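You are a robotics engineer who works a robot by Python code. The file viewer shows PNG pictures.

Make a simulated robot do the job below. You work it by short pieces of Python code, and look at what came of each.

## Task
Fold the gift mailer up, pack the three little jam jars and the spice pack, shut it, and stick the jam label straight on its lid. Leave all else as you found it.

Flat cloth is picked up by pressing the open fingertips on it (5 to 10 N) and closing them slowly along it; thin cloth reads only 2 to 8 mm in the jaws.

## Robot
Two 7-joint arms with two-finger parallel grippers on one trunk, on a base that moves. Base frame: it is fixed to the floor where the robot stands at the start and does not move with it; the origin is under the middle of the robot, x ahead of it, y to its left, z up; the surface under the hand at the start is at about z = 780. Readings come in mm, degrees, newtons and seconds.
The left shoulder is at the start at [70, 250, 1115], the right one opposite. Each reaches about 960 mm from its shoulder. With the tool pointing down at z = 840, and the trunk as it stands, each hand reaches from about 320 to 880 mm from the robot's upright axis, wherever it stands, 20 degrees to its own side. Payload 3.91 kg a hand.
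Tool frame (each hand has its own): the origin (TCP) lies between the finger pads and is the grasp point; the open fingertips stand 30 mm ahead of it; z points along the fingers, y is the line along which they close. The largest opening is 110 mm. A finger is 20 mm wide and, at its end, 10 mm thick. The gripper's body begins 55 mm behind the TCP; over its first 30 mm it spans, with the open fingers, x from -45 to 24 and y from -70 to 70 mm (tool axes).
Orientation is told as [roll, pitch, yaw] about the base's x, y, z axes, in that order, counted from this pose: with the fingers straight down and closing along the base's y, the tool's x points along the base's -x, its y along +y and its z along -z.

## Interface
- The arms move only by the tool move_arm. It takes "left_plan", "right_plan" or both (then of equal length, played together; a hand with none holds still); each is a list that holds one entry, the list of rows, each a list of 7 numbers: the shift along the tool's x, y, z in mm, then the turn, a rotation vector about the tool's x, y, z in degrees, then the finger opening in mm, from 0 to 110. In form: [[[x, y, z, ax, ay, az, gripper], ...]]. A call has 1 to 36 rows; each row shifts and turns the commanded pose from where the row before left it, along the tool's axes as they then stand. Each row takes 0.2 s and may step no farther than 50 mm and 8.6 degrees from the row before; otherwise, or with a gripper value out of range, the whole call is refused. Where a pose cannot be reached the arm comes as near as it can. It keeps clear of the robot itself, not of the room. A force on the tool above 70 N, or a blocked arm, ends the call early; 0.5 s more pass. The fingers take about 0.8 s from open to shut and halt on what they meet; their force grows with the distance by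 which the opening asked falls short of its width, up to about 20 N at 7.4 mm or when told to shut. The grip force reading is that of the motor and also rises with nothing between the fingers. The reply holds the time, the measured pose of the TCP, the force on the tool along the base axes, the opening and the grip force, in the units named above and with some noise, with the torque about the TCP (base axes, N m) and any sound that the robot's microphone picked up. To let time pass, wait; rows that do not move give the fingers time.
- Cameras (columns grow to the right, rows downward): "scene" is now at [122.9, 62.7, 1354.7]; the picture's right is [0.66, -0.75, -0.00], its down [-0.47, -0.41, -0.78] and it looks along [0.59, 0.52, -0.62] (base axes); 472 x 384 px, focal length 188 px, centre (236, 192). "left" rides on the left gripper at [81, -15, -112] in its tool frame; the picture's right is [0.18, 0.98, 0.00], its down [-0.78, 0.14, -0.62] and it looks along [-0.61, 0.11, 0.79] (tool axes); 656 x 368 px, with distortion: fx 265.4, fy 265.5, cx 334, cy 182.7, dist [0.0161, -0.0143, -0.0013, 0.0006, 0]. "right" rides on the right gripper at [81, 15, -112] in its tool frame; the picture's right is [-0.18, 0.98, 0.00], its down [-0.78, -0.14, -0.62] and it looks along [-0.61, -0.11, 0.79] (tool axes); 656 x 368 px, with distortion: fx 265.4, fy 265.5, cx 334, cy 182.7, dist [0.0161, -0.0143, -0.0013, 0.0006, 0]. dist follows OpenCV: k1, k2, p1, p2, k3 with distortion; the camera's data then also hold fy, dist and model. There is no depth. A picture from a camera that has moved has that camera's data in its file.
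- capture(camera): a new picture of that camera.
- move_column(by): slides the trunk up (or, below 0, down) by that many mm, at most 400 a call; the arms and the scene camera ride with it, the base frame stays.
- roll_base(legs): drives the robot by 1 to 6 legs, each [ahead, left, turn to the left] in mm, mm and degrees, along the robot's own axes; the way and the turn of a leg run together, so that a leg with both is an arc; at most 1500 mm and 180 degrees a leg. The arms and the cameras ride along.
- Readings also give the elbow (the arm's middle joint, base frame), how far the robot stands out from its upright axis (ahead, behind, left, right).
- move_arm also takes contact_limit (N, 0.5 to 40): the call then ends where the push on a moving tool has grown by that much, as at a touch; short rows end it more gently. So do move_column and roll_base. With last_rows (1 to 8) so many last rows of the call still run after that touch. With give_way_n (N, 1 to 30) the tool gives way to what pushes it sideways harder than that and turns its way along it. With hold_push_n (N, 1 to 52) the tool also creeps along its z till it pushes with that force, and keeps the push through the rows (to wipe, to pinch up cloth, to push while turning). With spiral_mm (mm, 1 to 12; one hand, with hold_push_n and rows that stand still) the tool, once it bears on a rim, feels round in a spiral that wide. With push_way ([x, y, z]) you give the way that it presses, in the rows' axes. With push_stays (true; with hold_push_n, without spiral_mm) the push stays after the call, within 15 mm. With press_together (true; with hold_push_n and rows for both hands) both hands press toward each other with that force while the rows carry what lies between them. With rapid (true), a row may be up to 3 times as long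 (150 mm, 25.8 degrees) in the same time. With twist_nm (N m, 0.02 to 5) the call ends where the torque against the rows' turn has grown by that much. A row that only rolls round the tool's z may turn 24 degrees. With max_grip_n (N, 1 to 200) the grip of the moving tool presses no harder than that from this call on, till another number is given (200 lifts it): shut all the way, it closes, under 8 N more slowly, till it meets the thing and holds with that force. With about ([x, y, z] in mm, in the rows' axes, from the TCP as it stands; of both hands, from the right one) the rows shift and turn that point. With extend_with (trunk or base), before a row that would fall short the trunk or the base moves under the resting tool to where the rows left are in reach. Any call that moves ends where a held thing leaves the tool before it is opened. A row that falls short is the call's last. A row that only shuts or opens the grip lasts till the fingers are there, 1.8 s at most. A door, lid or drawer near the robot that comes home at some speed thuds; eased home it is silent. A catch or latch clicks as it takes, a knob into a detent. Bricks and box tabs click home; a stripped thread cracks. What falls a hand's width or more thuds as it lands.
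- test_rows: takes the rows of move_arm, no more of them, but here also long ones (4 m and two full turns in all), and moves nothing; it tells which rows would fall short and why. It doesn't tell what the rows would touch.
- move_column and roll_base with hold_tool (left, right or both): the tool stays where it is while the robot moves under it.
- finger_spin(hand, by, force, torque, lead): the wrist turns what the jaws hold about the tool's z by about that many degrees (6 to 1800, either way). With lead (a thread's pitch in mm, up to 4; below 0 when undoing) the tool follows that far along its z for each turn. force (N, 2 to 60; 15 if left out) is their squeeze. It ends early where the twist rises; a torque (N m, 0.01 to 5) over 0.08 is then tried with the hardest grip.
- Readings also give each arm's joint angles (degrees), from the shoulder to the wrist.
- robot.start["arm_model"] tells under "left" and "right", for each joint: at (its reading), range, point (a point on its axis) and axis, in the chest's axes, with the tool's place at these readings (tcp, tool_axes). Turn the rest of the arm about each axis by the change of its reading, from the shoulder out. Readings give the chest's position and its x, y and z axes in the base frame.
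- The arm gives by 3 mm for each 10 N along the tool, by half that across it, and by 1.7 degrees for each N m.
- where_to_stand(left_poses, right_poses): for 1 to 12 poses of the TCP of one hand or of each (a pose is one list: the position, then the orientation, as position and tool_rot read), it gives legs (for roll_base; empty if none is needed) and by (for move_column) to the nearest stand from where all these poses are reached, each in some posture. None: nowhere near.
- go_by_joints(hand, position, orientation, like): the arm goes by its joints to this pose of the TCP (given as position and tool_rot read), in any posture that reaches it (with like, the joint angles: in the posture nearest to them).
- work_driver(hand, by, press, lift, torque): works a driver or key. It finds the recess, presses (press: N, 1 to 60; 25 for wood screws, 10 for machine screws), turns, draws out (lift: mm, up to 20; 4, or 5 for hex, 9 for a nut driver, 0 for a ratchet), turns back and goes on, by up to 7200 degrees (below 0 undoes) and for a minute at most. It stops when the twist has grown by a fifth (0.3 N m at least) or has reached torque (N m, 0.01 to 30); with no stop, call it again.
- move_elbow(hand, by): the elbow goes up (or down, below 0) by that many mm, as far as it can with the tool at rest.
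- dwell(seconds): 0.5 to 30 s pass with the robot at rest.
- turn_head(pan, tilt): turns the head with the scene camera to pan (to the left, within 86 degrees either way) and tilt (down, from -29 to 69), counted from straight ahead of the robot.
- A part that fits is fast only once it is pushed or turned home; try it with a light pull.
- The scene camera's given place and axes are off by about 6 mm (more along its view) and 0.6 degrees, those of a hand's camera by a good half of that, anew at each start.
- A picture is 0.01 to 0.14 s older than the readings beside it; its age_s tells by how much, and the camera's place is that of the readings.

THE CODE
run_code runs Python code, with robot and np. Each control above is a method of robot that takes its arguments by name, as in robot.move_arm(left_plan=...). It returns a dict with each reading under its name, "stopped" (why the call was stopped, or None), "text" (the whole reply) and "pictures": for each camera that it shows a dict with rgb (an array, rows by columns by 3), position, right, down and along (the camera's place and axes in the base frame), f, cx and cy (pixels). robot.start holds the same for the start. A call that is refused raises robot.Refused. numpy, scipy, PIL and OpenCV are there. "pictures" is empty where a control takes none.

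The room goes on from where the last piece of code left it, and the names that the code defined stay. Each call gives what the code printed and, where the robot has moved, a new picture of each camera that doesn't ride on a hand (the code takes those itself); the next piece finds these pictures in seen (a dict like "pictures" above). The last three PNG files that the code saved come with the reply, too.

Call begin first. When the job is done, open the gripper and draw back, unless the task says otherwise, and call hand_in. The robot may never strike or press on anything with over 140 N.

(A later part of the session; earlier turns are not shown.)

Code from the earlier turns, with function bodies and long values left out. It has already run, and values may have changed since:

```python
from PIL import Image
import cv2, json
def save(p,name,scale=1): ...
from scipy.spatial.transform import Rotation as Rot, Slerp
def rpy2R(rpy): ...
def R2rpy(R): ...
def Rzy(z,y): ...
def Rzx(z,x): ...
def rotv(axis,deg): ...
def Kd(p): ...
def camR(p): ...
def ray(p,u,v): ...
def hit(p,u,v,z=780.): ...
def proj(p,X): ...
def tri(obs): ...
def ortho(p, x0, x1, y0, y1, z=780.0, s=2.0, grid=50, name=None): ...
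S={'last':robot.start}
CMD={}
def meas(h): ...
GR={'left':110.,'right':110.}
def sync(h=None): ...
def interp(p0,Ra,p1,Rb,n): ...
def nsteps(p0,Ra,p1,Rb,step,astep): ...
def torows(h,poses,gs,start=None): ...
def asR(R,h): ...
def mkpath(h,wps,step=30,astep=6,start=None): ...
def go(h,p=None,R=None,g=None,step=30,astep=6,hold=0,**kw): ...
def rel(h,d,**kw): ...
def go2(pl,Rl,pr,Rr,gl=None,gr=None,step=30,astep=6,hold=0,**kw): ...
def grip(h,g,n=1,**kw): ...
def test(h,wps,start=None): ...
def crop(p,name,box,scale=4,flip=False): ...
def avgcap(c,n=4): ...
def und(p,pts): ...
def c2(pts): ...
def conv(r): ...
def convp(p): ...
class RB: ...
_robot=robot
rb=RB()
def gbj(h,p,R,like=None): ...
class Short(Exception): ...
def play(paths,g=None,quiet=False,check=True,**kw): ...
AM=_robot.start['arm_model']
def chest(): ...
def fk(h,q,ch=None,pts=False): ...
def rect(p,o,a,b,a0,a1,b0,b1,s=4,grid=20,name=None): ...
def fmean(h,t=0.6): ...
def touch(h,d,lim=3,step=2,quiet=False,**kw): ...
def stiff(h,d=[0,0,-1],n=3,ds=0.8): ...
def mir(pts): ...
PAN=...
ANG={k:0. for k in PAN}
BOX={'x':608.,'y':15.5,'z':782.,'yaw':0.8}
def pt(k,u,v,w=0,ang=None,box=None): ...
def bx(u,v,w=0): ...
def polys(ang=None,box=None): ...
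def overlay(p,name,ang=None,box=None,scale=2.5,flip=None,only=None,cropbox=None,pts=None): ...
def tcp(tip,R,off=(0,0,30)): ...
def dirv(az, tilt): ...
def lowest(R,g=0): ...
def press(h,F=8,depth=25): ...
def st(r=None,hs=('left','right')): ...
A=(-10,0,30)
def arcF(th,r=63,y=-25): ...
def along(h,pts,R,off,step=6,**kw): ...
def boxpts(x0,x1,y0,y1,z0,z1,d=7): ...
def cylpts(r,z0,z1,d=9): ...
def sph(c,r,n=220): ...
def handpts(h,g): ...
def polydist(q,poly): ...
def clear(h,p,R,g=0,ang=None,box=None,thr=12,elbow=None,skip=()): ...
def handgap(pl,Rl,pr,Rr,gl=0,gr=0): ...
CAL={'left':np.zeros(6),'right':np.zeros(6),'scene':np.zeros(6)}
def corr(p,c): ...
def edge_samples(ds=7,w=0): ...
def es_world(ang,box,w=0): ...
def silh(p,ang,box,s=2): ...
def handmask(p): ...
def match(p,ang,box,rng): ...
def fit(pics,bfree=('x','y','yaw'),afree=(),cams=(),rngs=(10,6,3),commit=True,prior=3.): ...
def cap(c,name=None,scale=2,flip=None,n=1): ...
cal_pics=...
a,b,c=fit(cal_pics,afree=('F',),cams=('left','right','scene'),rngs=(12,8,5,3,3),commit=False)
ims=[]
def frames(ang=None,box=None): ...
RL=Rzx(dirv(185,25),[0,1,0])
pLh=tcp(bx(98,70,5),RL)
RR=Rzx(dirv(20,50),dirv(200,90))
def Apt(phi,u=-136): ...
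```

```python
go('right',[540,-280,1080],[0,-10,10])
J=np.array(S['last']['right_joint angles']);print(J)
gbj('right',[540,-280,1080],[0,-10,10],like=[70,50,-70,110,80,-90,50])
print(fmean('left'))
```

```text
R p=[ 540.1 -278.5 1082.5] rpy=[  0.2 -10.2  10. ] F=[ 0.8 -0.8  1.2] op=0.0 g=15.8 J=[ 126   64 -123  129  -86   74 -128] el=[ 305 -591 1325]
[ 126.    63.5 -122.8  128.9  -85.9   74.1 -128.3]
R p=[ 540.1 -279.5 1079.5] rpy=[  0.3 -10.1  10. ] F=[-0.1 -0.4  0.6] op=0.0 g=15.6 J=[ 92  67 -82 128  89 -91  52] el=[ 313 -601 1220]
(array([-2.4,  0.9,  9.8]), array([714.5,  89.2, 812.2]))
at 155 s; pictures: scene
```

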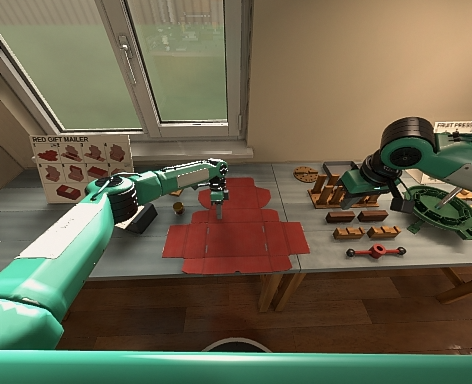

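```python
def setF(h,F):
    for i in range(4):
        f,p=fmean(h,0.5)
        if abs(f[2]-F)<max(1.2,0.12*F): break
        go(h,CMD[h][0]+[0,0,-np.clip((F-f[2])/2.6,-5,5)],quiet=True,check=False)
    print('hold',h,'F',f,'p',p);return f
def press(h,F=8,depth=25):
    r=go(h,CMD[h][0]+[0,0,-depth],step=2.5,contact_limit=3,quiet=True) 
    assert r['stopped'],'no contact'
    z=CMD[h][0][2]+lowest(CMD[h][1],GR[h]);print('surface z',round(z,1))
    go(h,CMD[h][0]+[0,0,-F/3.0],quiet=True,check=False);setF(h,F);return z
import inspect
def play(paths,g=None,quiet=False,check=True,**kw):
    n=max(len(v) for v in paths.values());g=g or {}
    paths={h:v+[v[-1]]*(n-len(v)) for h,v in paths.items()}
    for i in range(0,n,36):
        a={};gl={}
        for h,v in paths.items():
            gg=g.get(h,GR[h]);seg=v[i:i+36]
            gs=(list(gg)+[gg[-1]]*n)[i:i+len(seg)] if hasattr(gg,'__len__') else [gg]*len(seg)
            a[h+'_plan']=[torows(h,seg,gs)];gl[h]=gs[-1]
        if check:
            t=_robot.test_rows(**a)['text']
            if 'every row is in reach' not in t: raise Short(t)
        r=rb.move_arm(**a,**kw)
        for h,v in paths.items():
            GR[h]=gl[h];CMD[h]=v[min(i+36,n)-1]
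        if 'out of reach' in r['text'] or 'short by' in r['text']:
            for h in paths: sync(h)
            st(r,list(paths));raise Short('fell short')
        if r['stopped'] or 'hold_push_n' in kw or 'give_way_n' in kw:
            for h in paths: sync(h)
            break
        if i+36<n and ('sound' in r['text'] or 'heard' in r['text']): st(r,[])
    if not quiet: st(r,list(paths))
    else: st(r,[])
    if r['stopped'] and 'contact_limit' not in kw: raise Short(r['stopped'])
    for h in paths:
        e=meas(h)[0]-CMD[h][0];ea=np.degrees(Rot.from_matrix(meas(h)[1].T@CMD[h][1]).magnitude())
        if check and (np.linalg.norm(e)>5 or ea>1.5): print('  !! dev',h,e,round(ea,1))
        if np.linalg.norm(e)>18 or ea>6: sync(h);raise Short('large deviation')
    return r
setF('left',16)
go('right',tcp([435,-30,850],RR,A),RR,quiet=True)
along('right',[[440,-25,790],[470,-13,792]],RR,A,step=12)
el=S['last']['left_elbow'];print(el)
for phi in (72,80): print(clear('left',*meas('left'),0,{'F':28,'B':phi},{'phi':phi},thr=35,elbow=el))
along('right',[Apt(p) for p in np.arange(0,25,4)],RR,A,step=10,quiet=True)
print(fmean('right',1),fmean('left'))
overlay(cap('left'),'a.png',{'F':28,'B':24},{'phi':24},scale=2)
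```

```text
hold left F [-3.8  1.  14.3] p [714.4  90.4 811.5]
Traceback (most recent call last):
  File "code30", line 44, in <module>
    go('right',tcp([435,-30,850],RR,A),RR,quiet=True)
    ~~^^^^^^^^^^^^^^^^^^^^^^^^^^^^^^^^^^^^^^^^^^^^^^^
  File "code3", line 45, in go
    return play({h:path},{h:g} if g is not None else None,**kw)
  File "code30", line 24, in play
    if 'every row is in reach' not in t: raise Short(t)
                                         ^^^^^^^^^^^^^^
Short: right hand would fall short: row 5, 6, 7, 8, 9, 10, 11, 12 (row 5: joint 4 at its end (1 is at the shoulder); short by 16.0 mm and 2.0 degrees; another posture of the arm reaches the last pose; with extend_with the robot looks for a place from which the rows are in reach)
at 156 s; pictures: scene
```

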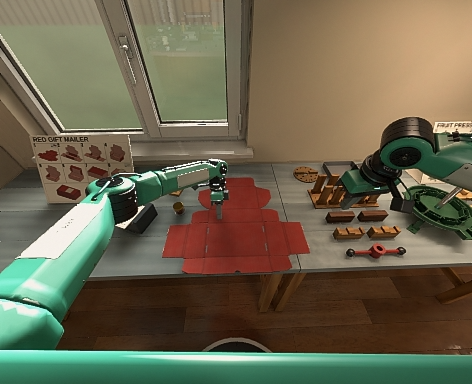

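```python
def via(h,wps,step=30,astep=6,g=None,**kw): return play({h:mkpath(h,wps,step,astep)},{h:g} if g is not None else None,**kw)
via('right',[([560,-130,900],[0,-20,15]),(tcp([440,-30,835],RR,A),RR)])
along('right',[[440,-25,790],[470,-13,792]],RR,A,step=12)
el=S['last']['left_elbow'];print(el)
for phi in (72,80): print(clear('left',*meas('left'),0,{'F':28,'B':phi},{'phi':phi},thr=35,elbow=el))
along('right',[Apt(p) for p in np.arange(0,25,4)],RR,A,step=10,quiet=True)
print(fmean('right',1),fmean('left'))
overlay(cap('left'),'a.png',{'F':28,'B':24},{'phi':24},scale=2)
```

```text
R p=[411.9 -41.2 844.1] rpy=[ -0.4 -49.8  20.3] F=[-0.2  0.1 -0.3] op=0.0 g=16.0 J=[  52   32 -112  138  -13  -93   92] el=[ 411 -435  986]
R p=[442.1 -24.1 804.2] rpy=[ -0.3 -49.9  20.4] F=[ 0.4 -0.2  0.5] op=0.0 g=16.3 J=[  52   30 -112  130  -12  -86   94] el=[ 417 -420  981]
[ 524.6  322.3 1098.9]
{'f+/base': 21, 'f+/B': -1, 'f+/lid': 34, 'f+/table': 0, 'f-/base': 13, 'f-/B': 1, 'f-/table': 4, 'fore/F': 26, 'fore/FEL': 6}
{'f+/base': 21, 'f+/B': -1, 'f+/lid': 34, 'f+/table': 0, 'f-/base': 13, 'f-/B': 1, 'f-/table': 4, 'body/base': 23, 'body/SL': 32, 'fore/F': 10, 'fore/FEL': 0}
(array([-0.5, -1.2, -1.2]), array([477.4, -21.4, 900.6])) (array([-1.7,  0.2, 14.6]), array([715.4,  89.3, 811.8]))
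at 167 s; pictures: scene, a.png
```

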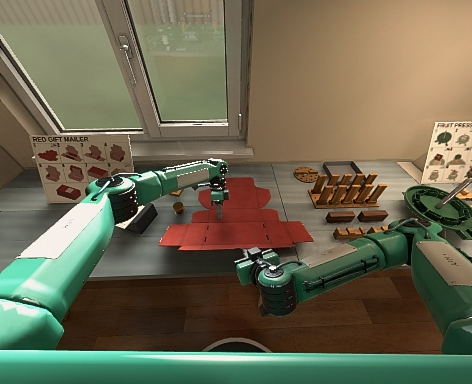

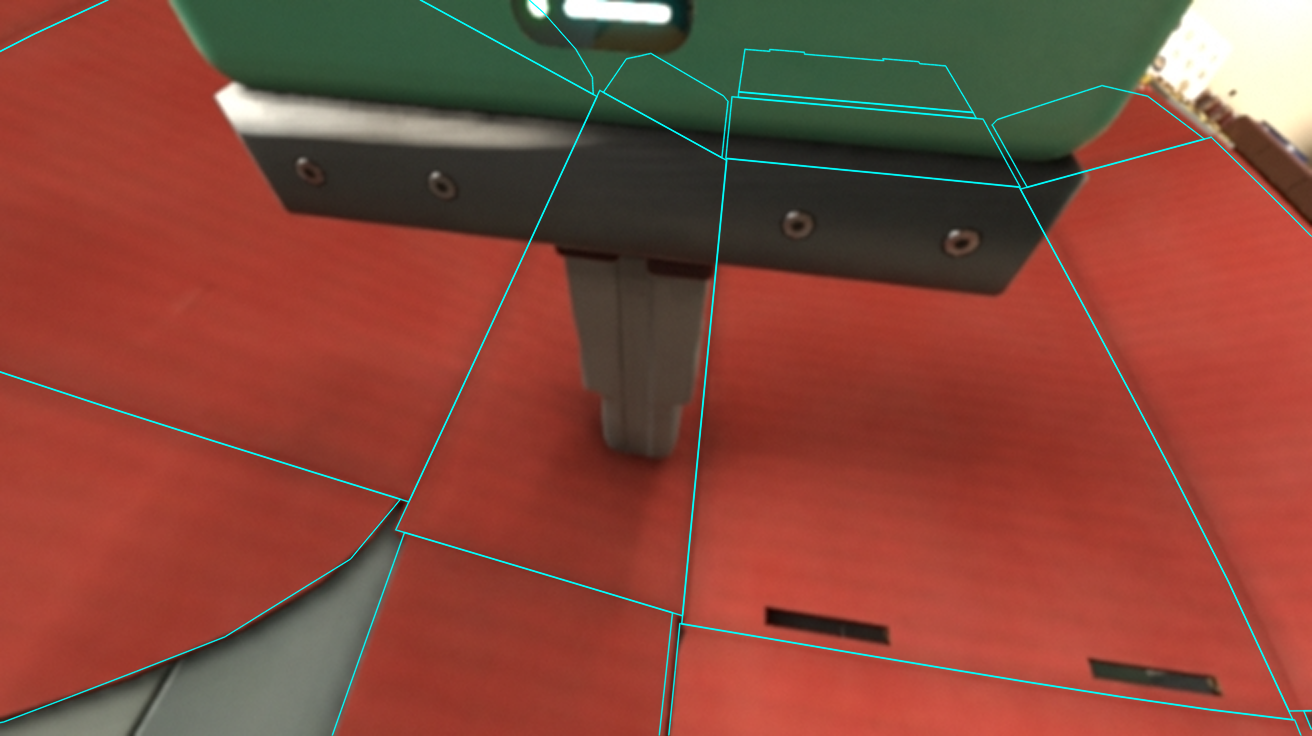

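```python
r=rb.move_elbow(hand='left',by=60);st(r,['left']);print(fmean('left'))
el=S['last']['left_elbow']
for phi in (72,80): print(clear('left',*meas('left'),0,{'F':28,'B':phi},{'phi':phi},thr=35,elbow=el))
along('right',[Apt(p) for p in np.arange(28,53,4)],RR,A,step=10,quiet=True)
print(fmean('right',1),fmean('left'))
overlay(cap('left'),'a.png',{'F':28,'B':52},{'phi':52},scale=2)
```

```text
L p=[715.8  89.7 811.8] rpy=[-25.3  -1.8 -88.9] F=[-2.7  2.6 13.9] op=0.3 g=15.2 J=[  85    8 -121   53  124  -80  -54] el=[ 533  300 1156]
(array([-2.1,  2.3, 14.1]), array([715.7,  89.6, 811.8]))
{'f+/base': 22, 'f+/B': -1, 'f+/lid': 33, 'f+/table': 0, 'f-/base': 14, 'f-/B': 1, 'f-/table': 4, 'fore/F': 31, 'fore/FEL': 26}
{'f+/base': 22, 'f+/B': -1, 'f+/lid': 33, 'f+/table': 0, 'f-/base': 14, 'f-/B': 1, 'f-/table': 4, 'body/base': 24, 'body/SL': 33, 'fore/F': 11, 'fore/FEL': 7}
(array([-1.3, -1. , -0.7]), array([549.5, -19.7, 971.3])) (array([-1.3,  1.6, 13.9]), array([716.1,  88.9, 813.1]))
at 174 s; pictures: scene, a.png
```

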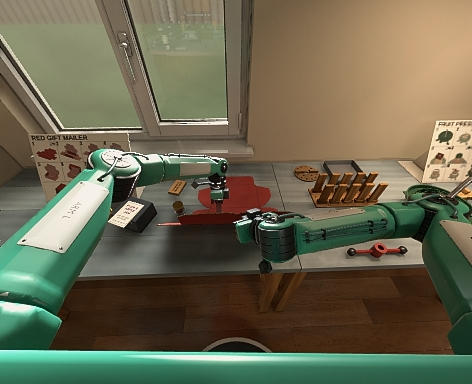

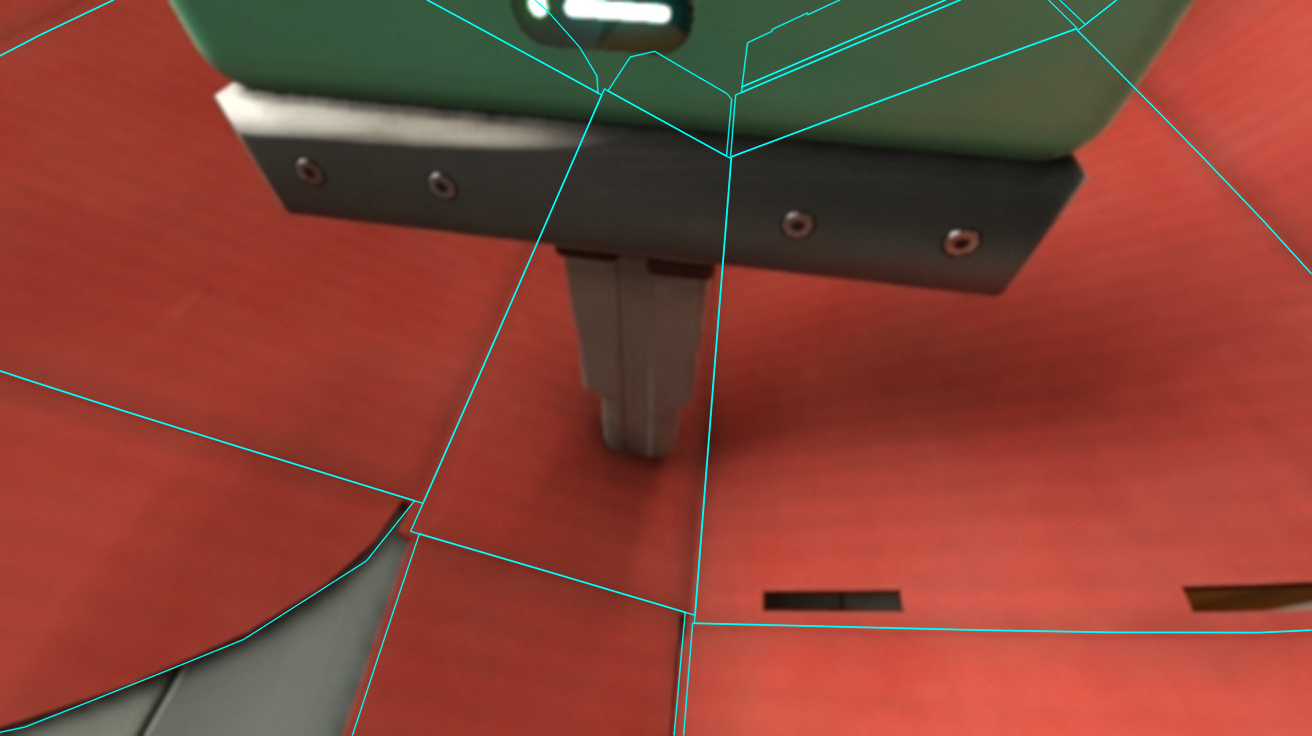

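```python
along('right',[Apt(p) for p in np.arange(56,77,4)],RR,A,step=10,quiet=True)
print(fmean('right',1),fmean('left'))
along('right',[Apt(p) for p in np.arange(72,27,-4)],RR,A,step=12,quiet=True)
print(fmean('right',1),fmean('left'))
ANG.update(F=21,B=42);BOX['phi']=42
pics=[cap('left'),cap('right'),cap('scene',n=2)]
overlay(pics[0],'a.png',scale=2);overlay(pics[1],'b.png',scale=2);overlay(pics[2],'c.png',scale=5,cropbox=(140,150,340,300))
```

```text
(array([-1.1,  1. ,  0.5]), array([631.8, -16.8, 998.7])) (array([-0.5,  1.1, 14. ]), array([716.3,  88.7, 812.9]))
(array([-0.1, -0.1,  0.1]), array([486.5, -21.6, 912.5])) (array([-1. ,  1.2, 13.5]), array([716.2,  88.8, 813.1]))
at 185 s; pictures: scene, a.png, b.png, c.png
```

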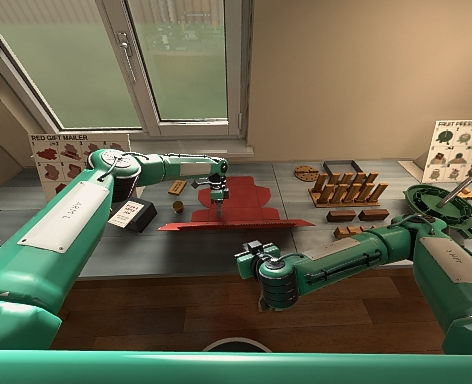

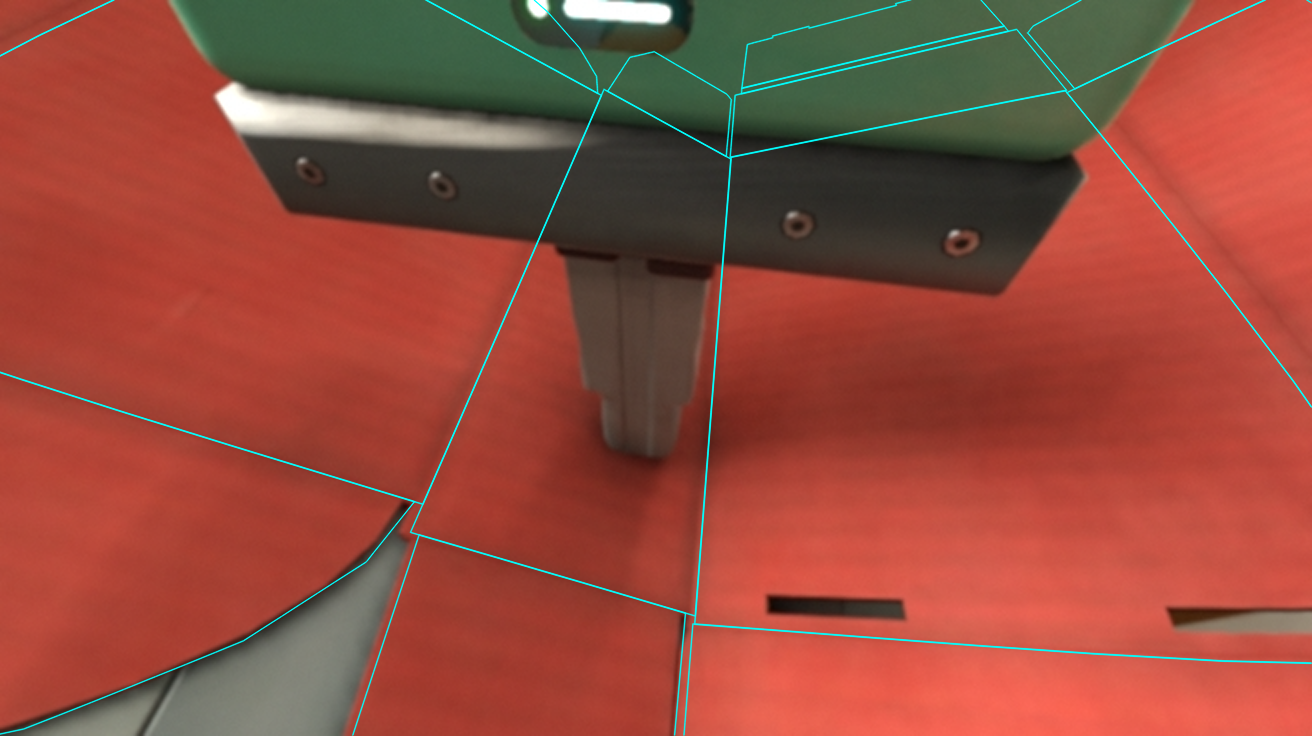

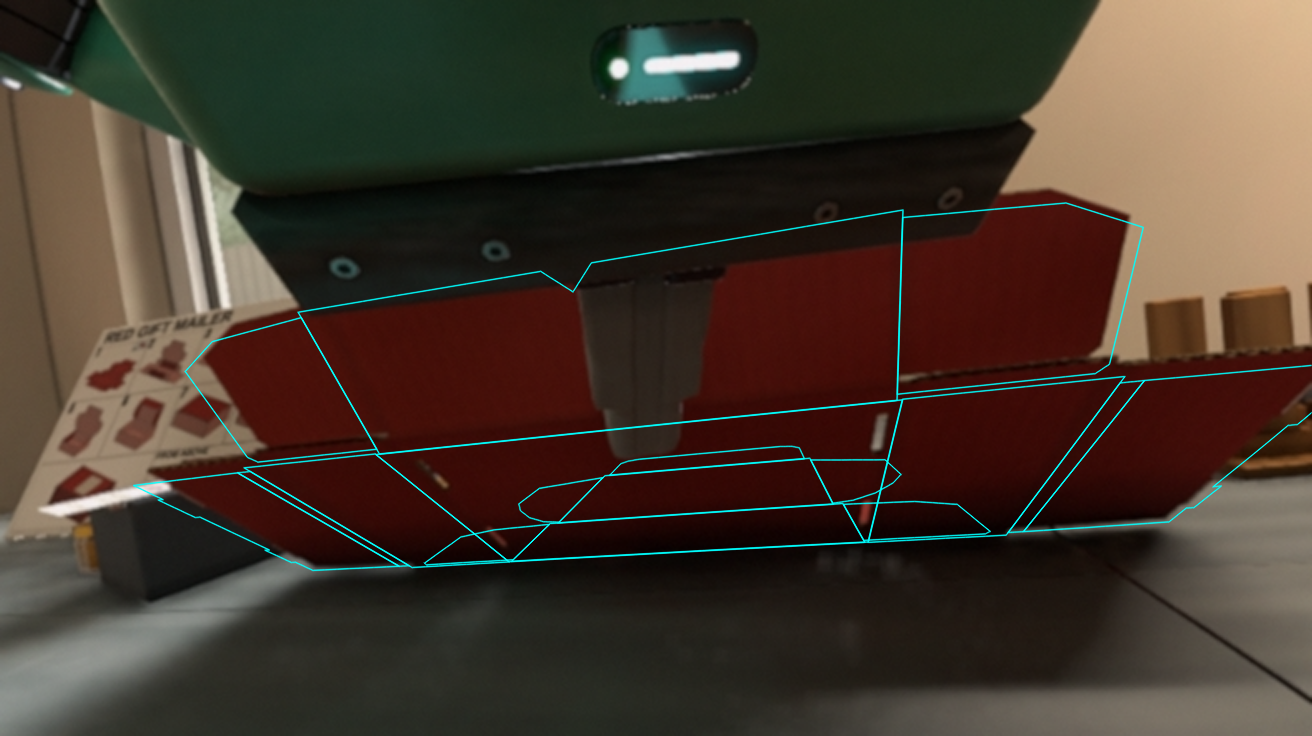

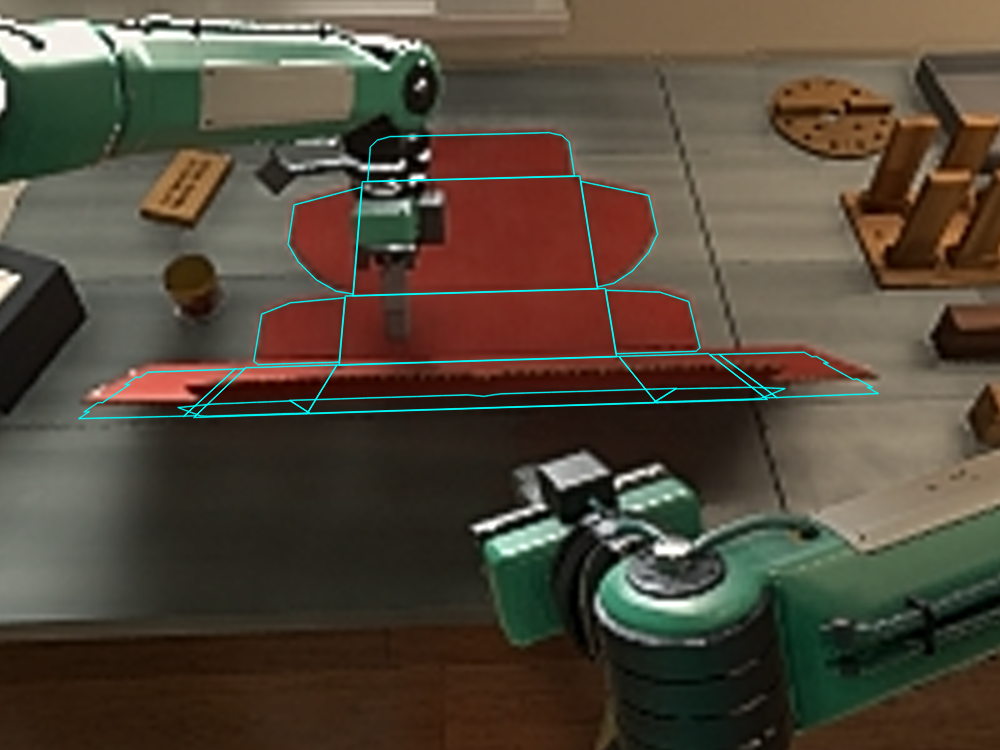

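```python
go('left',CMD['left'][0]+[0,0,8],step=4,quiet=True)
go('left',CMD['left'][0]+[30,0,60],quiet=True)
via('left',[([720,330,1010],[0,10,-90])],quiet=False)
ANG.update(B=46);BOX['phi']=46
via('right',[([480,-150,1010],[0,-20,20]),([600,-120,1040],[0,0,20])])
pics=[cap('left'),cap('right'),cap('scene',n=2)]
fit(pics,bfree=('x','y','yaw','phi'),afree=('B','F'))
overlay(pics[0],'a.png',scale=2);overlay(pics[1],'b.png',scale=2)
```

```text
L p=[ 722.2  331.9 1009.9] rpy=[  0.1   9.8 -90.4] F=[ 0.4  0.2 -0.5] op=0.3 g=16.3 J=[ 109   42 -123   89   98  -78  -48] el=[ 435  512 1315]
R p=[ 599.2 -119.8 1039.7] rpy=[-0.6  0.1 19.9] F=[-0.5 -0.4  0. ] op=0.0 g=15.4 J=[ 85  37 -82 111  88 -96  53] el=[ 467 -469 1194]
fit n [44, 127, 344] med 0.4 {'x': np.float64(609.6), 'y': np.float64(12.4), 'yaw': np.float64(2.9), 'phi': np.float64(43.0)} {'B': (np.float64(42.8), 2), 'F': (np.float64(21.7), 52)} {}
at 194 s; pictures: scene, a.png, b.png
```

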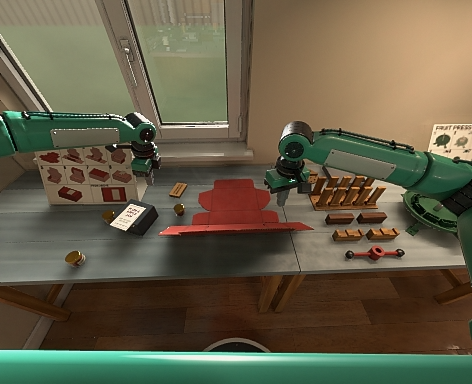

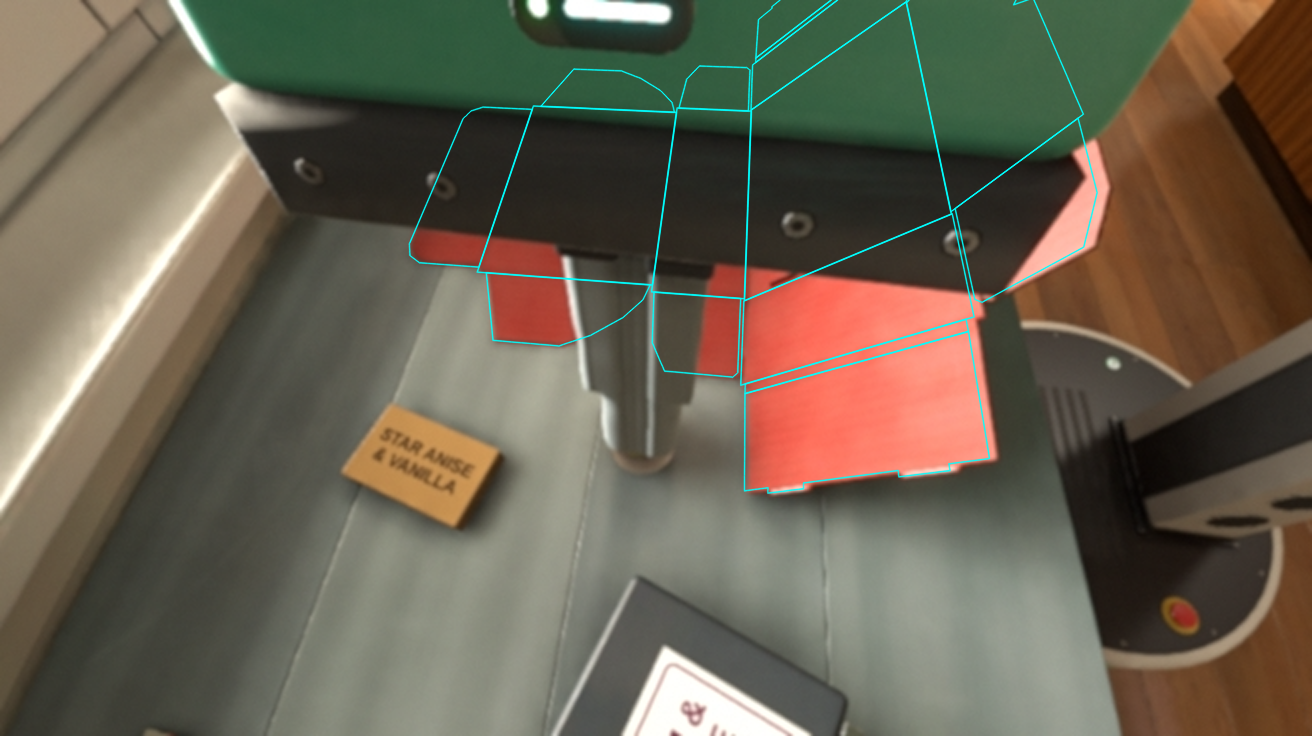

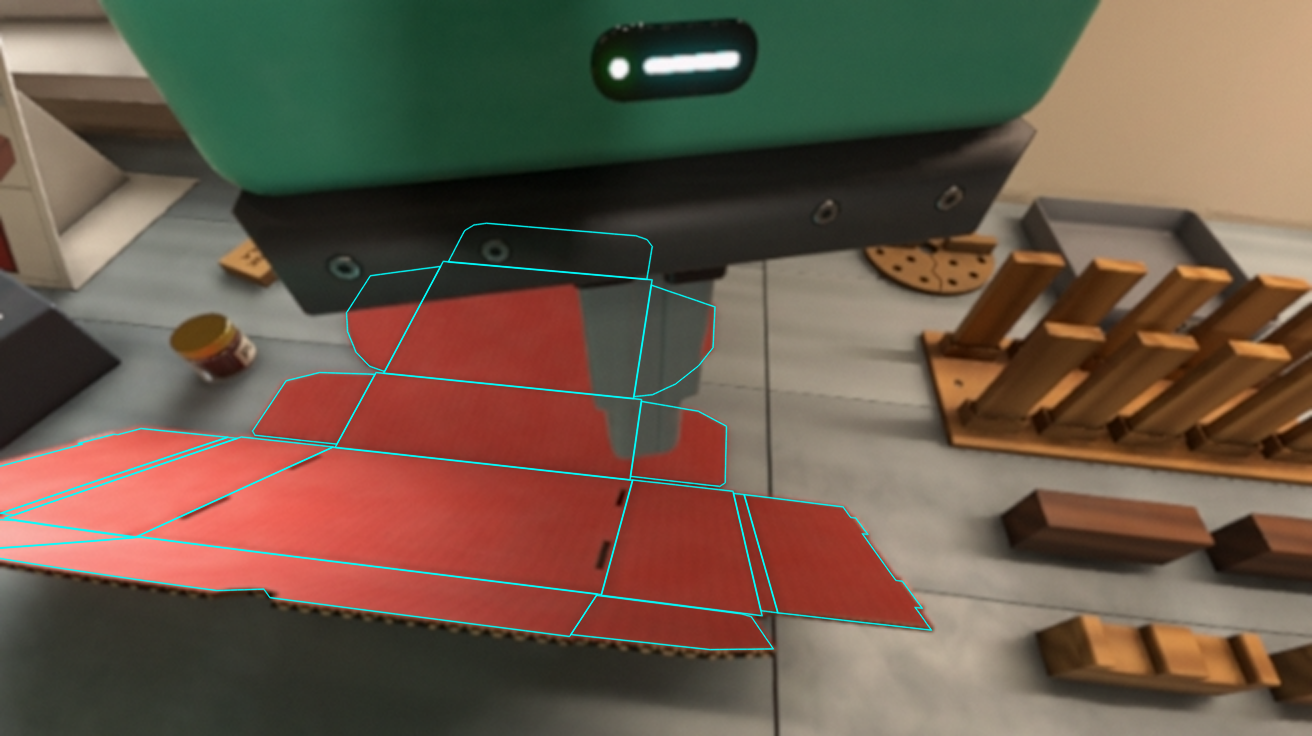

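```python
RR=rpy2R([0,0,3]);Bc=(10,0,30)
def Bp(phi,w=1.5): return pt('base',-2,-15,w,None,{'phi':phi})
for phi in (43,30,15,0): print(phi,Bp(phi),clear('right',tcp(Bp(phi),RR,Bc),RR,0,None,{'phi':phi},thr=20))
p0=tcp(Bp(43,10),RR,Bc);print(clear('right',p0+[10,0,60],RR,0,thr=20))
go('right',p0+[15,0,150],RR,quiet=True);go('right',p0+[8,0,10],quiet=True)
along('right',[Bp(p) for p in np.arange(46,2,-3)],RR,Bc,step=6)
BOX['phi']=0
pics=[cap('left'),cap('right'),cap('scene',n=2)]
fit(pics,afree=('B','F','lid'))
overlay(pics[0],'a.png',scale=2);overlay(pics[2],'c.png',scale=5,cropbox=(140,150,340,300))
```

```text
43 [630.4  -1.5 836.6] {'f+/base': 0, 'f-/base': 0, 'cam/F': 17}
30 [619.6  -2.1 822.5] {'f+/base': 0, 'f-/base': 0}
15 [611.4  -2.5 803.8] {'f+/base': 0, 'f-/base': 0}
0 [608.3  -2.6 783.5] {'f+/base': 0, 'f+/table': 4, 'f-/base': 0, 'f-/table': 4}
{}
R p=[619.3  -4.2 818.5] rpy=[-0.5  0.1  3. ] F=[ 0.   0.1 -0.3] op=0.0 g=15.3 J=[ 70  18 -94  91  70 -80  72] el=[ 502 -347 1083]
fit n [67, 56, 247] med 0.33 {'x': np.float64(604.6), 'y': np.float64(13.9), 'yaw': np.float64(2.8)} {'B': (np.float64(44.5), 0), 'F': (np.float64(22.9), 40), 'lid': (np.float64(-3.7), 6)} {}
at 200 s; pictures: scene, a.png, c.png
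```

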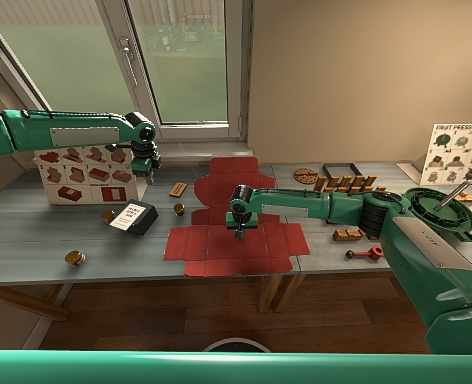

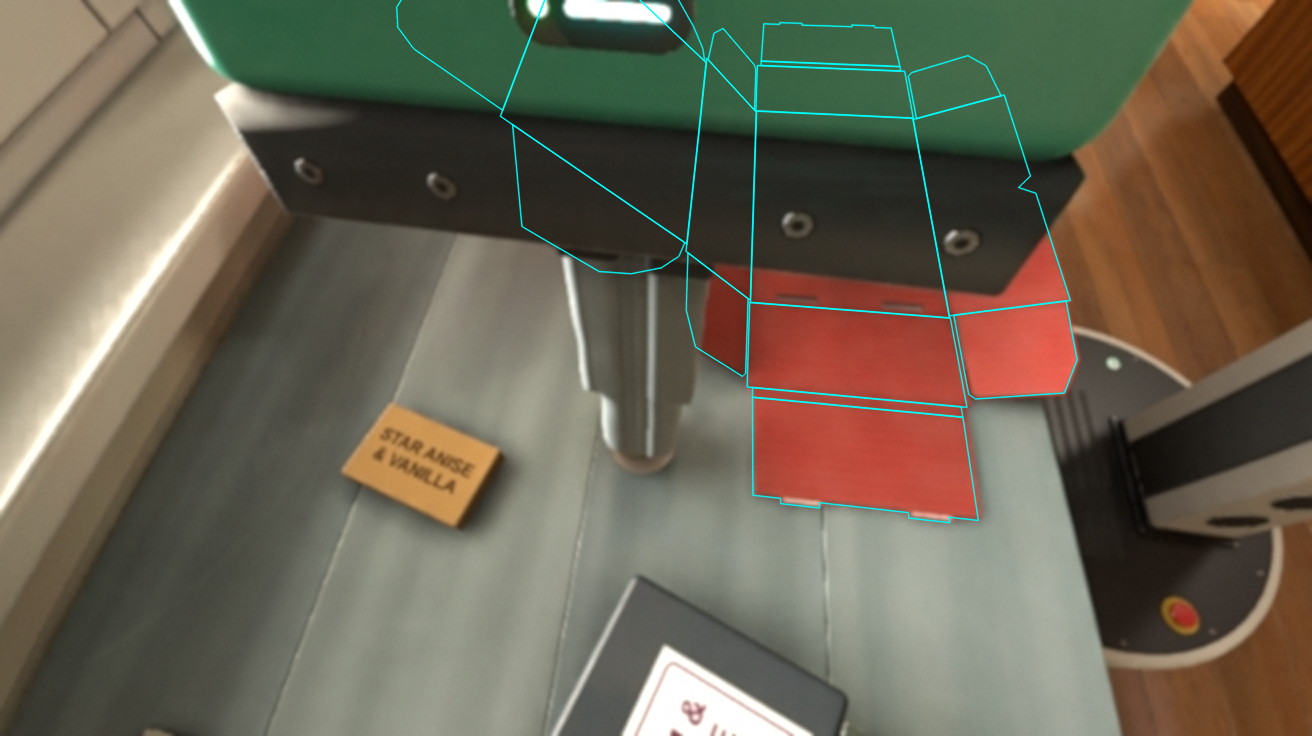

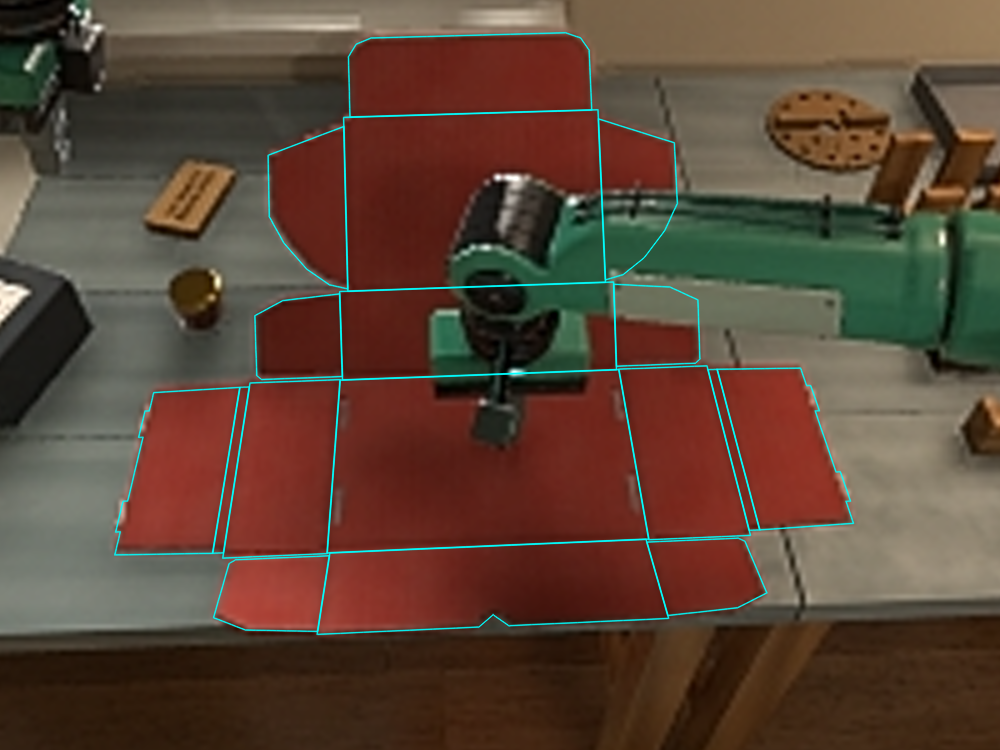

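```python
d=np.array([0.52,0.80,0.30]);d/=np.linalg.norm(d)
RL=Rzx(-d,[-0.7,0,0.7])
def support(R,n,g=0):
    c=np.array([[x,y,30] for x in(-10,10) for y in(-g/2-10,g/2+10)]);return c[np.argmax((c@R.T)@n)]
def contact(k,u,v,R,ang=None,box=None,gap=0,side=-1):
    # TCP so that the closed tip touches panel k at (u,v) from its outer (side=-1) or inner (+1) face
    Rk,t=frames(ang,box)[k];n=-side*Rk[:,2];c=support(R,n);ctr=np.array([0,0,30.])
    return t+Rk@np.array([u,v,0])-n*(1.5+gap+(R@(c-ctr))@n)-R@ctr
for B in(44,60,80,100,122):
    an={'B':B,'lid':0};p=contact('lid',178,92,RL,an);print(B,p,clear('left',p,RL,0,an,thr=25))
for az,tl,cam in[(20,45,[-1,0,0]),(20,40,[-1,0,0]),(30,45,[-1,0,0]),(20,50,[1,0,0]),(20,50,[0,-1,0])]:
    RR=Rzx(dirv(az,tl),cam);p=contact('base',5,0,RR,side=1);print(az,tl,cam,clear('right',p,RR,0,{'B':124,'lid':5},thr=40),handgap(contact('lid',178,92,RL,{'B':124}),RL,p,RR))
```

```text
44 [773.1 137.5 853.1] {'f+/B': 18, 'f+/lid': 0, 'f+/DL': 3, 'f-/lid': 0, 'f-/DL': 4, 'body/lid': 14, 'body/DL': -1, 'body/jarA': 23, 'wrist/DL': 24}
60 [753.6 136.6 872.6] {'f+/B': 19, 'f+/lid': 0, 'f+/DL': 4, 'f-/lid': 2, 'f-/DL': 8, 'body/DL': 13, 'body/jarA': 24}
80 [722.8 135.1 888.6] {'f+/B': 19, 'f+/lid': 0, 'f+/DL': 6, 'f-/lid': 4, 'f-/DL': 13, 'body/DL': 25}
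100 [686.9 133.3 893.2] {'f+/B': 15, 'f+/lid': 0, 'f+/DL': 6, 'f-/B': 23, 'f-/lid': 6, 'f-/DL': 15}
122 [647.1 131.3 882.6] {'f+/B': 13, 'f+/lid': 0, 'f+/BEL': 21, 'f+/DL': 6, 'f-/B': 18, 'f-/lid': 8, 'f-/DL': 16, 'body/BEL': 23}
20 45 [-1, 0, 0] {'f+/base': 3, 'f+/B': 40, 'f+/table': 7, 'f-/base': 0, 'f-/table': 4, 'body/base': 36, 'body/F': 35, 'body/lid': 10, 'body/T': 30, 'body/table': 40, 'cam/F': 23, 'wrist/lid': 27, 'wrist/T': 16} 83
20 40 [-1, 0, 0] {'f+/base': 3, 'f+/lid': 40, 'f+/table': 6, 'f-/base': 0, 'f-/table': 4, 'body/lid': 2, 'body/T': 28, 'cam/F': 32, 'wrist/lid': 14, 'wrist/T': -1} 75
30 45 [-1, 0, 0] {'f+/base': 4, 'f+/B': 39, 'f+/lid': 40, 'f+/table': 8, 'f-/base': 0, 'f-/table': 3, 'body/base': 31, 'body/F': 31, 'body/lid': 4, 'body/T': 26, 'body/DR': 34, 'body/table': 35, 'cam/F': 31, 'wrist/lid': 18, 'wrist/T': 8, 'wrist/DR': 32} 91
20 50 [1, 0, 0] {'f+/base': 0, 'f+/table': 4, 'f-/base': 4, 'f-/B': 39, 'f-/table': 7, 'body/base': 24, 'body/F': 19, 'body/lid': 29, 'body/table': 28, 'cam/lid': -1, 'cam/T': -1, 'cam/DR': 11, 'wrist/lid': 40, 'wrist/T': 34} 91
20 50 [0, -1, 0] {'f+/base': 0, 'f+/table': 4, 'f-/base': 7, 'f-/table': 11, 'body/base': 22, 'body/F': 10, 'body/lid': 12, 'body/T': 30, 'body/table': 21, 'wrist/T': 35} 97
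at 200 s; pictures: none, as the robot has not moved
```

```python
d=np.array([0.61,0.75,0.26]);d/=np.linalg.norm(d)
RL=Rzx(-d,[-0.65,0,0.75])
for B in(44,80,122):
    an={'B':B,'lid':-3 if B==44 else 3};p=contact('lid',182,94,RL,an);print(B,p,clear('left',p,RL,0,an,thr=25,elbow=[560,400,1100]))
RR=Rzx(dirv(18,49),[-1,0,0]);pRh=contact('base',2,0,RR,side=1);print(pRh,clear('right',pRh,RR,0,{'B':124,'lid':5},thr=30))
go('right',[520,-40,900],[0,-20,15],quiet=True)
go('left',[660,330,1040],quiet=True)
r=rb.roll_base(legs=[[55,0,0]]);sync();print(r['robot x, y, heading'])
go('right',pRh+[0,0,14],RR)
press('right',F=16)
p1=contact('lid',182,94,RL,{'B':44,'lid':-3},gap=12)
wps=[([720,290,1000],Rzx(dirv(-110,35),[-0.65,0,0.75])),(p1+d*130+[0,0,50],RL),(p1+d*110,RL),(p1,RL)]
test('left',wps)
```

```text
44 [779.  138.2 853.3] {'f+/B': 23, 'f+/lid': 0, 'f+/DL': 3, 'f-/lid': 0, 'f-/DL': 5, 'body/lid': 11, 'body/T': 24, 'body/DL': 5}
80 [723.9 135.5 892.4] {'f+/B': 20, 'f+/lid': 0, 'f+/DL': 5, 'f-/lid': 5, 'f-/DL': 13}
122 [645.  131.6 883.7] {'f+/B': 18, 'f+/lid': 0, 'f+/BEL': 22, 'f+/DL': 6, 'f-/B': 21, 'f-/lid': 7, 'f-/DL': 16, 'body/BEL': 23}
[585.    7.  813.3] {'f+/base': 3, 'f+/table': 7, 'f-/base': 0, 'f-/table': 4, 'body/F': 27, 'body/lid': 19, 'cam/F': 16}
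[123.1, 30.8, 9.0]
R p=[585.3   7.2 828.3] rpy=[ 27.1 -42.4 -19. ] F=[-0.3  0.1 -0.2] op=0.0 g=16.3 J=[  55   27 -102  121    0  -80  115] el=[ 494 -404 1003]
STOPPED: stopped in row 9 (right hand): the force on the tool changed by as much as was asked; the 
surface z 782.4
hold right F [ 0.  -1.  14.2] p [584.8   5.3 809.4]
left hand would fall short: row 2, 3, 4 (row 2: joint 6 at its end (1 is at the shoulder); short by 43.0 mm and 11.0 degrees; the last pose is in reach with the trunk moved by -50.0 mm; with extend_with the robot looks for a place from which the rows are in reach)
at 211 s; pictures: scene
```

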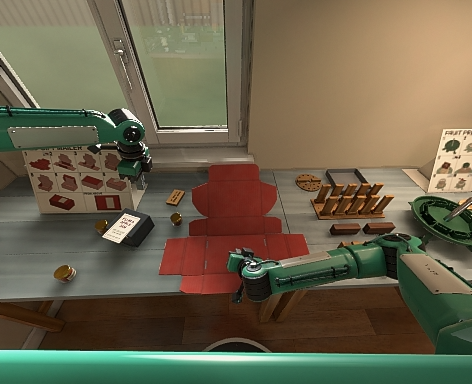

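```python
_AX={h:[np.array(a)/np.linalg.norm(a) for a in AM[h]['axis']] for h in AM};_PT={h:np.array(AM[h]['point']) for h in AM}
LIM=np.array(AM['left']['range'],float)
def rod(a,t):
    K=np.array([[0,-a[2],a[1]],[a[2],0,-a[0]],[-a[1],a[0],0]]);return np.eye(3)+np.sin(t)*K+(1-np.cos(t))*K@K
def fkj(h,q,ch):
    m=AM[h];R=np.eye(3);t=np.zeros(3);ps=[];ax=[]
    for i in range(7):
        c=_PT[h][i];ps.append(R@c+t);ax.append(R@_AX[h][i]);Ri=rod(_AX[h][i],np.radians(q[i]-m['at'][i]));t=t+R@(c-Ri@c);R=R@Ri
    cp,cR=ch;p=cp+cR@(R@np.array(m['tcp'])+t)+[4,2,-2.5];Rt=cR@R@np.array(m['tool_axes']).T
    ps=cp+np.array(ps)@cR.T;ax=np.array(ax)@cR.T
    return p,Rt,np.vstack([np.cross(ax,p-ps).T/200,ax.T]),ps
def ik(h,p,R,q0,ch=None,it=60,center=0.08):
    ch=ch or chest();q=np.array(q0,float);mid=LIM.mean(1);half=(LIM[:,1]-LIM[:,0])/2
    for i in range(it):
        pp,RR_,J,ps=fkj(h,q,ch);e=np.r_[(p-pp)/200,Rot.from_matrix(R@RR_.T).as_rotvec()]
        Ji=J.T@np.linalg.inv(J@J.T+1e-3*np.eye(6));dq=Ji@e
        if i<it-10: dq+=(np.eye(7)-Ji@J)@(-center*((q-mid)/half)**5)
        dq*=min(1,0.4/(np.abs(dq).max()+1e-9));q=np.clip(q+np.degrees(dq),LIM[:,0],LIM[:,1])
    pp,RR_,J,ps=fkj(h,q,ch)
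    return q,np.linalg.norm(p-pp)+3*np.degrees(Rot.from_matrix(R@RR_.T).magnitude()),ps[3]
def ikpath(h,wps,dch=(0,0,0),q0=None,show=True):
    cp,cR=chest();ch=(cp+np.array(dch),cR);q=np.array(S['last'][h+'_joint angles']) if q0 is None else q0;p,R=CMD[h];worst=0
    for a,b in wps:
        b=asR(b,h);a=np.array(a,float)
        for pp,Rr in interp(p,R,a,b,nsteps(p,R,a,b,80,25)): q,e,el=ik(h,pp,Rr,q,ch,it=22);worst=max(worst,e)
        p,R=a,b
        if show: print(a,q.round().astype(int),'err',round(e,1),'worst',round(worst,1),'el',el.round().astype(int))
    return worst
wps=[([740,290,1000],Rzx(dirv(-110,35),[-0.65,0,0.75])),(p1+[-10,115,50],RL),(p1+[0,100,10],RL),(p1,RL)]
ikpath('left',wps);ikpath('left',wps,(0,0,-80));test('left',wps)
```

```text
[ 740.  290. 1000.] [ 86  53 -92  85 123 -78  51] err 0.0 worst 0.0 el [ 450  567 1198]
[776.8 253.6 894.2] [  66   24  -77   29  139 -115   29] err 6.8 worst 6.8 el [ 538  402 1067]
[786.8 238.6 854.2] [  67    7  -74    2  128 -115   14] err 69.5 worst 69.5 el [ 565  289 1066]
[786.8 138.6 844.2] [  65    3  -63    4  120 -115   22] err 10.3 worst 69.5 el [ 562  262 1054]
[ 740.  290. 1000.] [ 95  54 -94  86 127 -83  55] err 0.0 worst 0.0 el [ 448  568 1157]
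[776.8 253.6 894.2] [  70   31  -76   43  144 -113   40] err 0.0 worst 0.0 el [ 529  446 1019]
[786.8 238.6 854.2] [  67   25  -72   33  138 -115   36] err 4.1 worst 4.1 el [540 407 997]
[786.8 138.6 844.2] [  63   18  -64   37  131 -109   42] err 0.0 worst 4.1 el [545 362 972]
left hand would fall short: row 3, 4 (row 3: joint 5, 6 at its end (1 is at the shoulder); short by 34.0 mm and 0.0 degrees; the last pose is in reach with the trunk moved by -50.0 mm; with extend_with the robot looks for a place from which the rows are in reach)
at 211 s; pictures: scene
```

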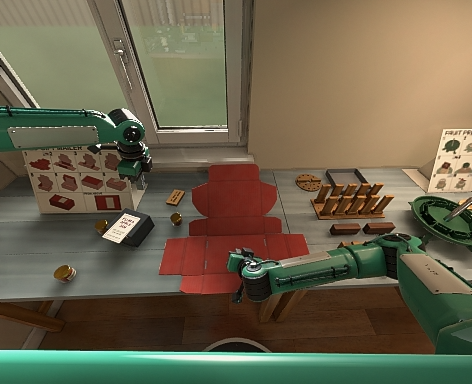

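```python
setF('right',5)
go('right',CMD['right'][0]+[-20,0,0],step=4);print(fmean('right'))
go('right',CMD['right'][0]+[-20,0,0],step=4);print(fmean('right'))
rel('right',[0,0,12],quiet=True)
pr=CMD['right'];r=rb.move_column(by=-50,hold_tool='right');sync();st()
BOX['x']-=40
go('left',[700,300,1000],Rzx(dirv(-110,30),[-0.3,1,0]),g=110,quiet=True)
pics=[cap('left'),cap('right'),cap('scene',n=2)]
fit(pics,afree=('B','F','lid'))
overlay(pics[0],'a.png',scale=2);overlay(pics[2],'c.png',scale=5,cropbox=(140,140,340,310))
```

```text
hold right F [-1.8  0.6  5.7] p [585.    5.3 810.2]
R p=[565.9   5.5 811.5] rpy=[ 27.2 -42.7 -19.3] F=[ 3.3 -0.4  6. ] op=0.0 g=15.6 J=[  53   26 -104  121   -4  -81  117] el=[ 484 -403  991]
(array([ 2.4, -0.8,  5.8]), array([565.9,   5.6, 811.5]))
R p=[545.9   7.2 811.1] rpy=[ 27.2 -42.6 -19.1] F=[ 2.1 -0.1  5.7] op=0.0 g=15.4 J=[  51   26 -104  123   -6  -84  117] el=[ 479 -395  979]
(array([ 2.5, -0.4,  5.7]), array([545.9,   7.3, 811.1]))
L p=[715.6 331.4 990.7] rpy=[  0.1   9.8 -90.4] F=[-0.8 -0.3 -0.3] op=0.3 g=15.9 J=[ 116   47 -124  102   98  -80  -42] el=[ 452  541 1286]
R p=[544.3   6.6 821.5] rpy=[ 27.  -42.3 -19.1] F=[ 0.1 -0.4  0.4] op=0.0 g=15.4 J=[  55   26 -101  130    0  -89  115] el=[ 495 -399  958]
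fit n [118, 52, 213] med 0.32 {'x': np.float64(566.0), 'y': np.float64(14.8), 'yaw': np.float64(1.6)} {'B': (np.float64(41.6), 0), 'F': (np.float64(20.0), 29), 'lid': (np.float64(-0.9), 8)} {}
at 221 s; pictures: scene, a.png, c.png
```

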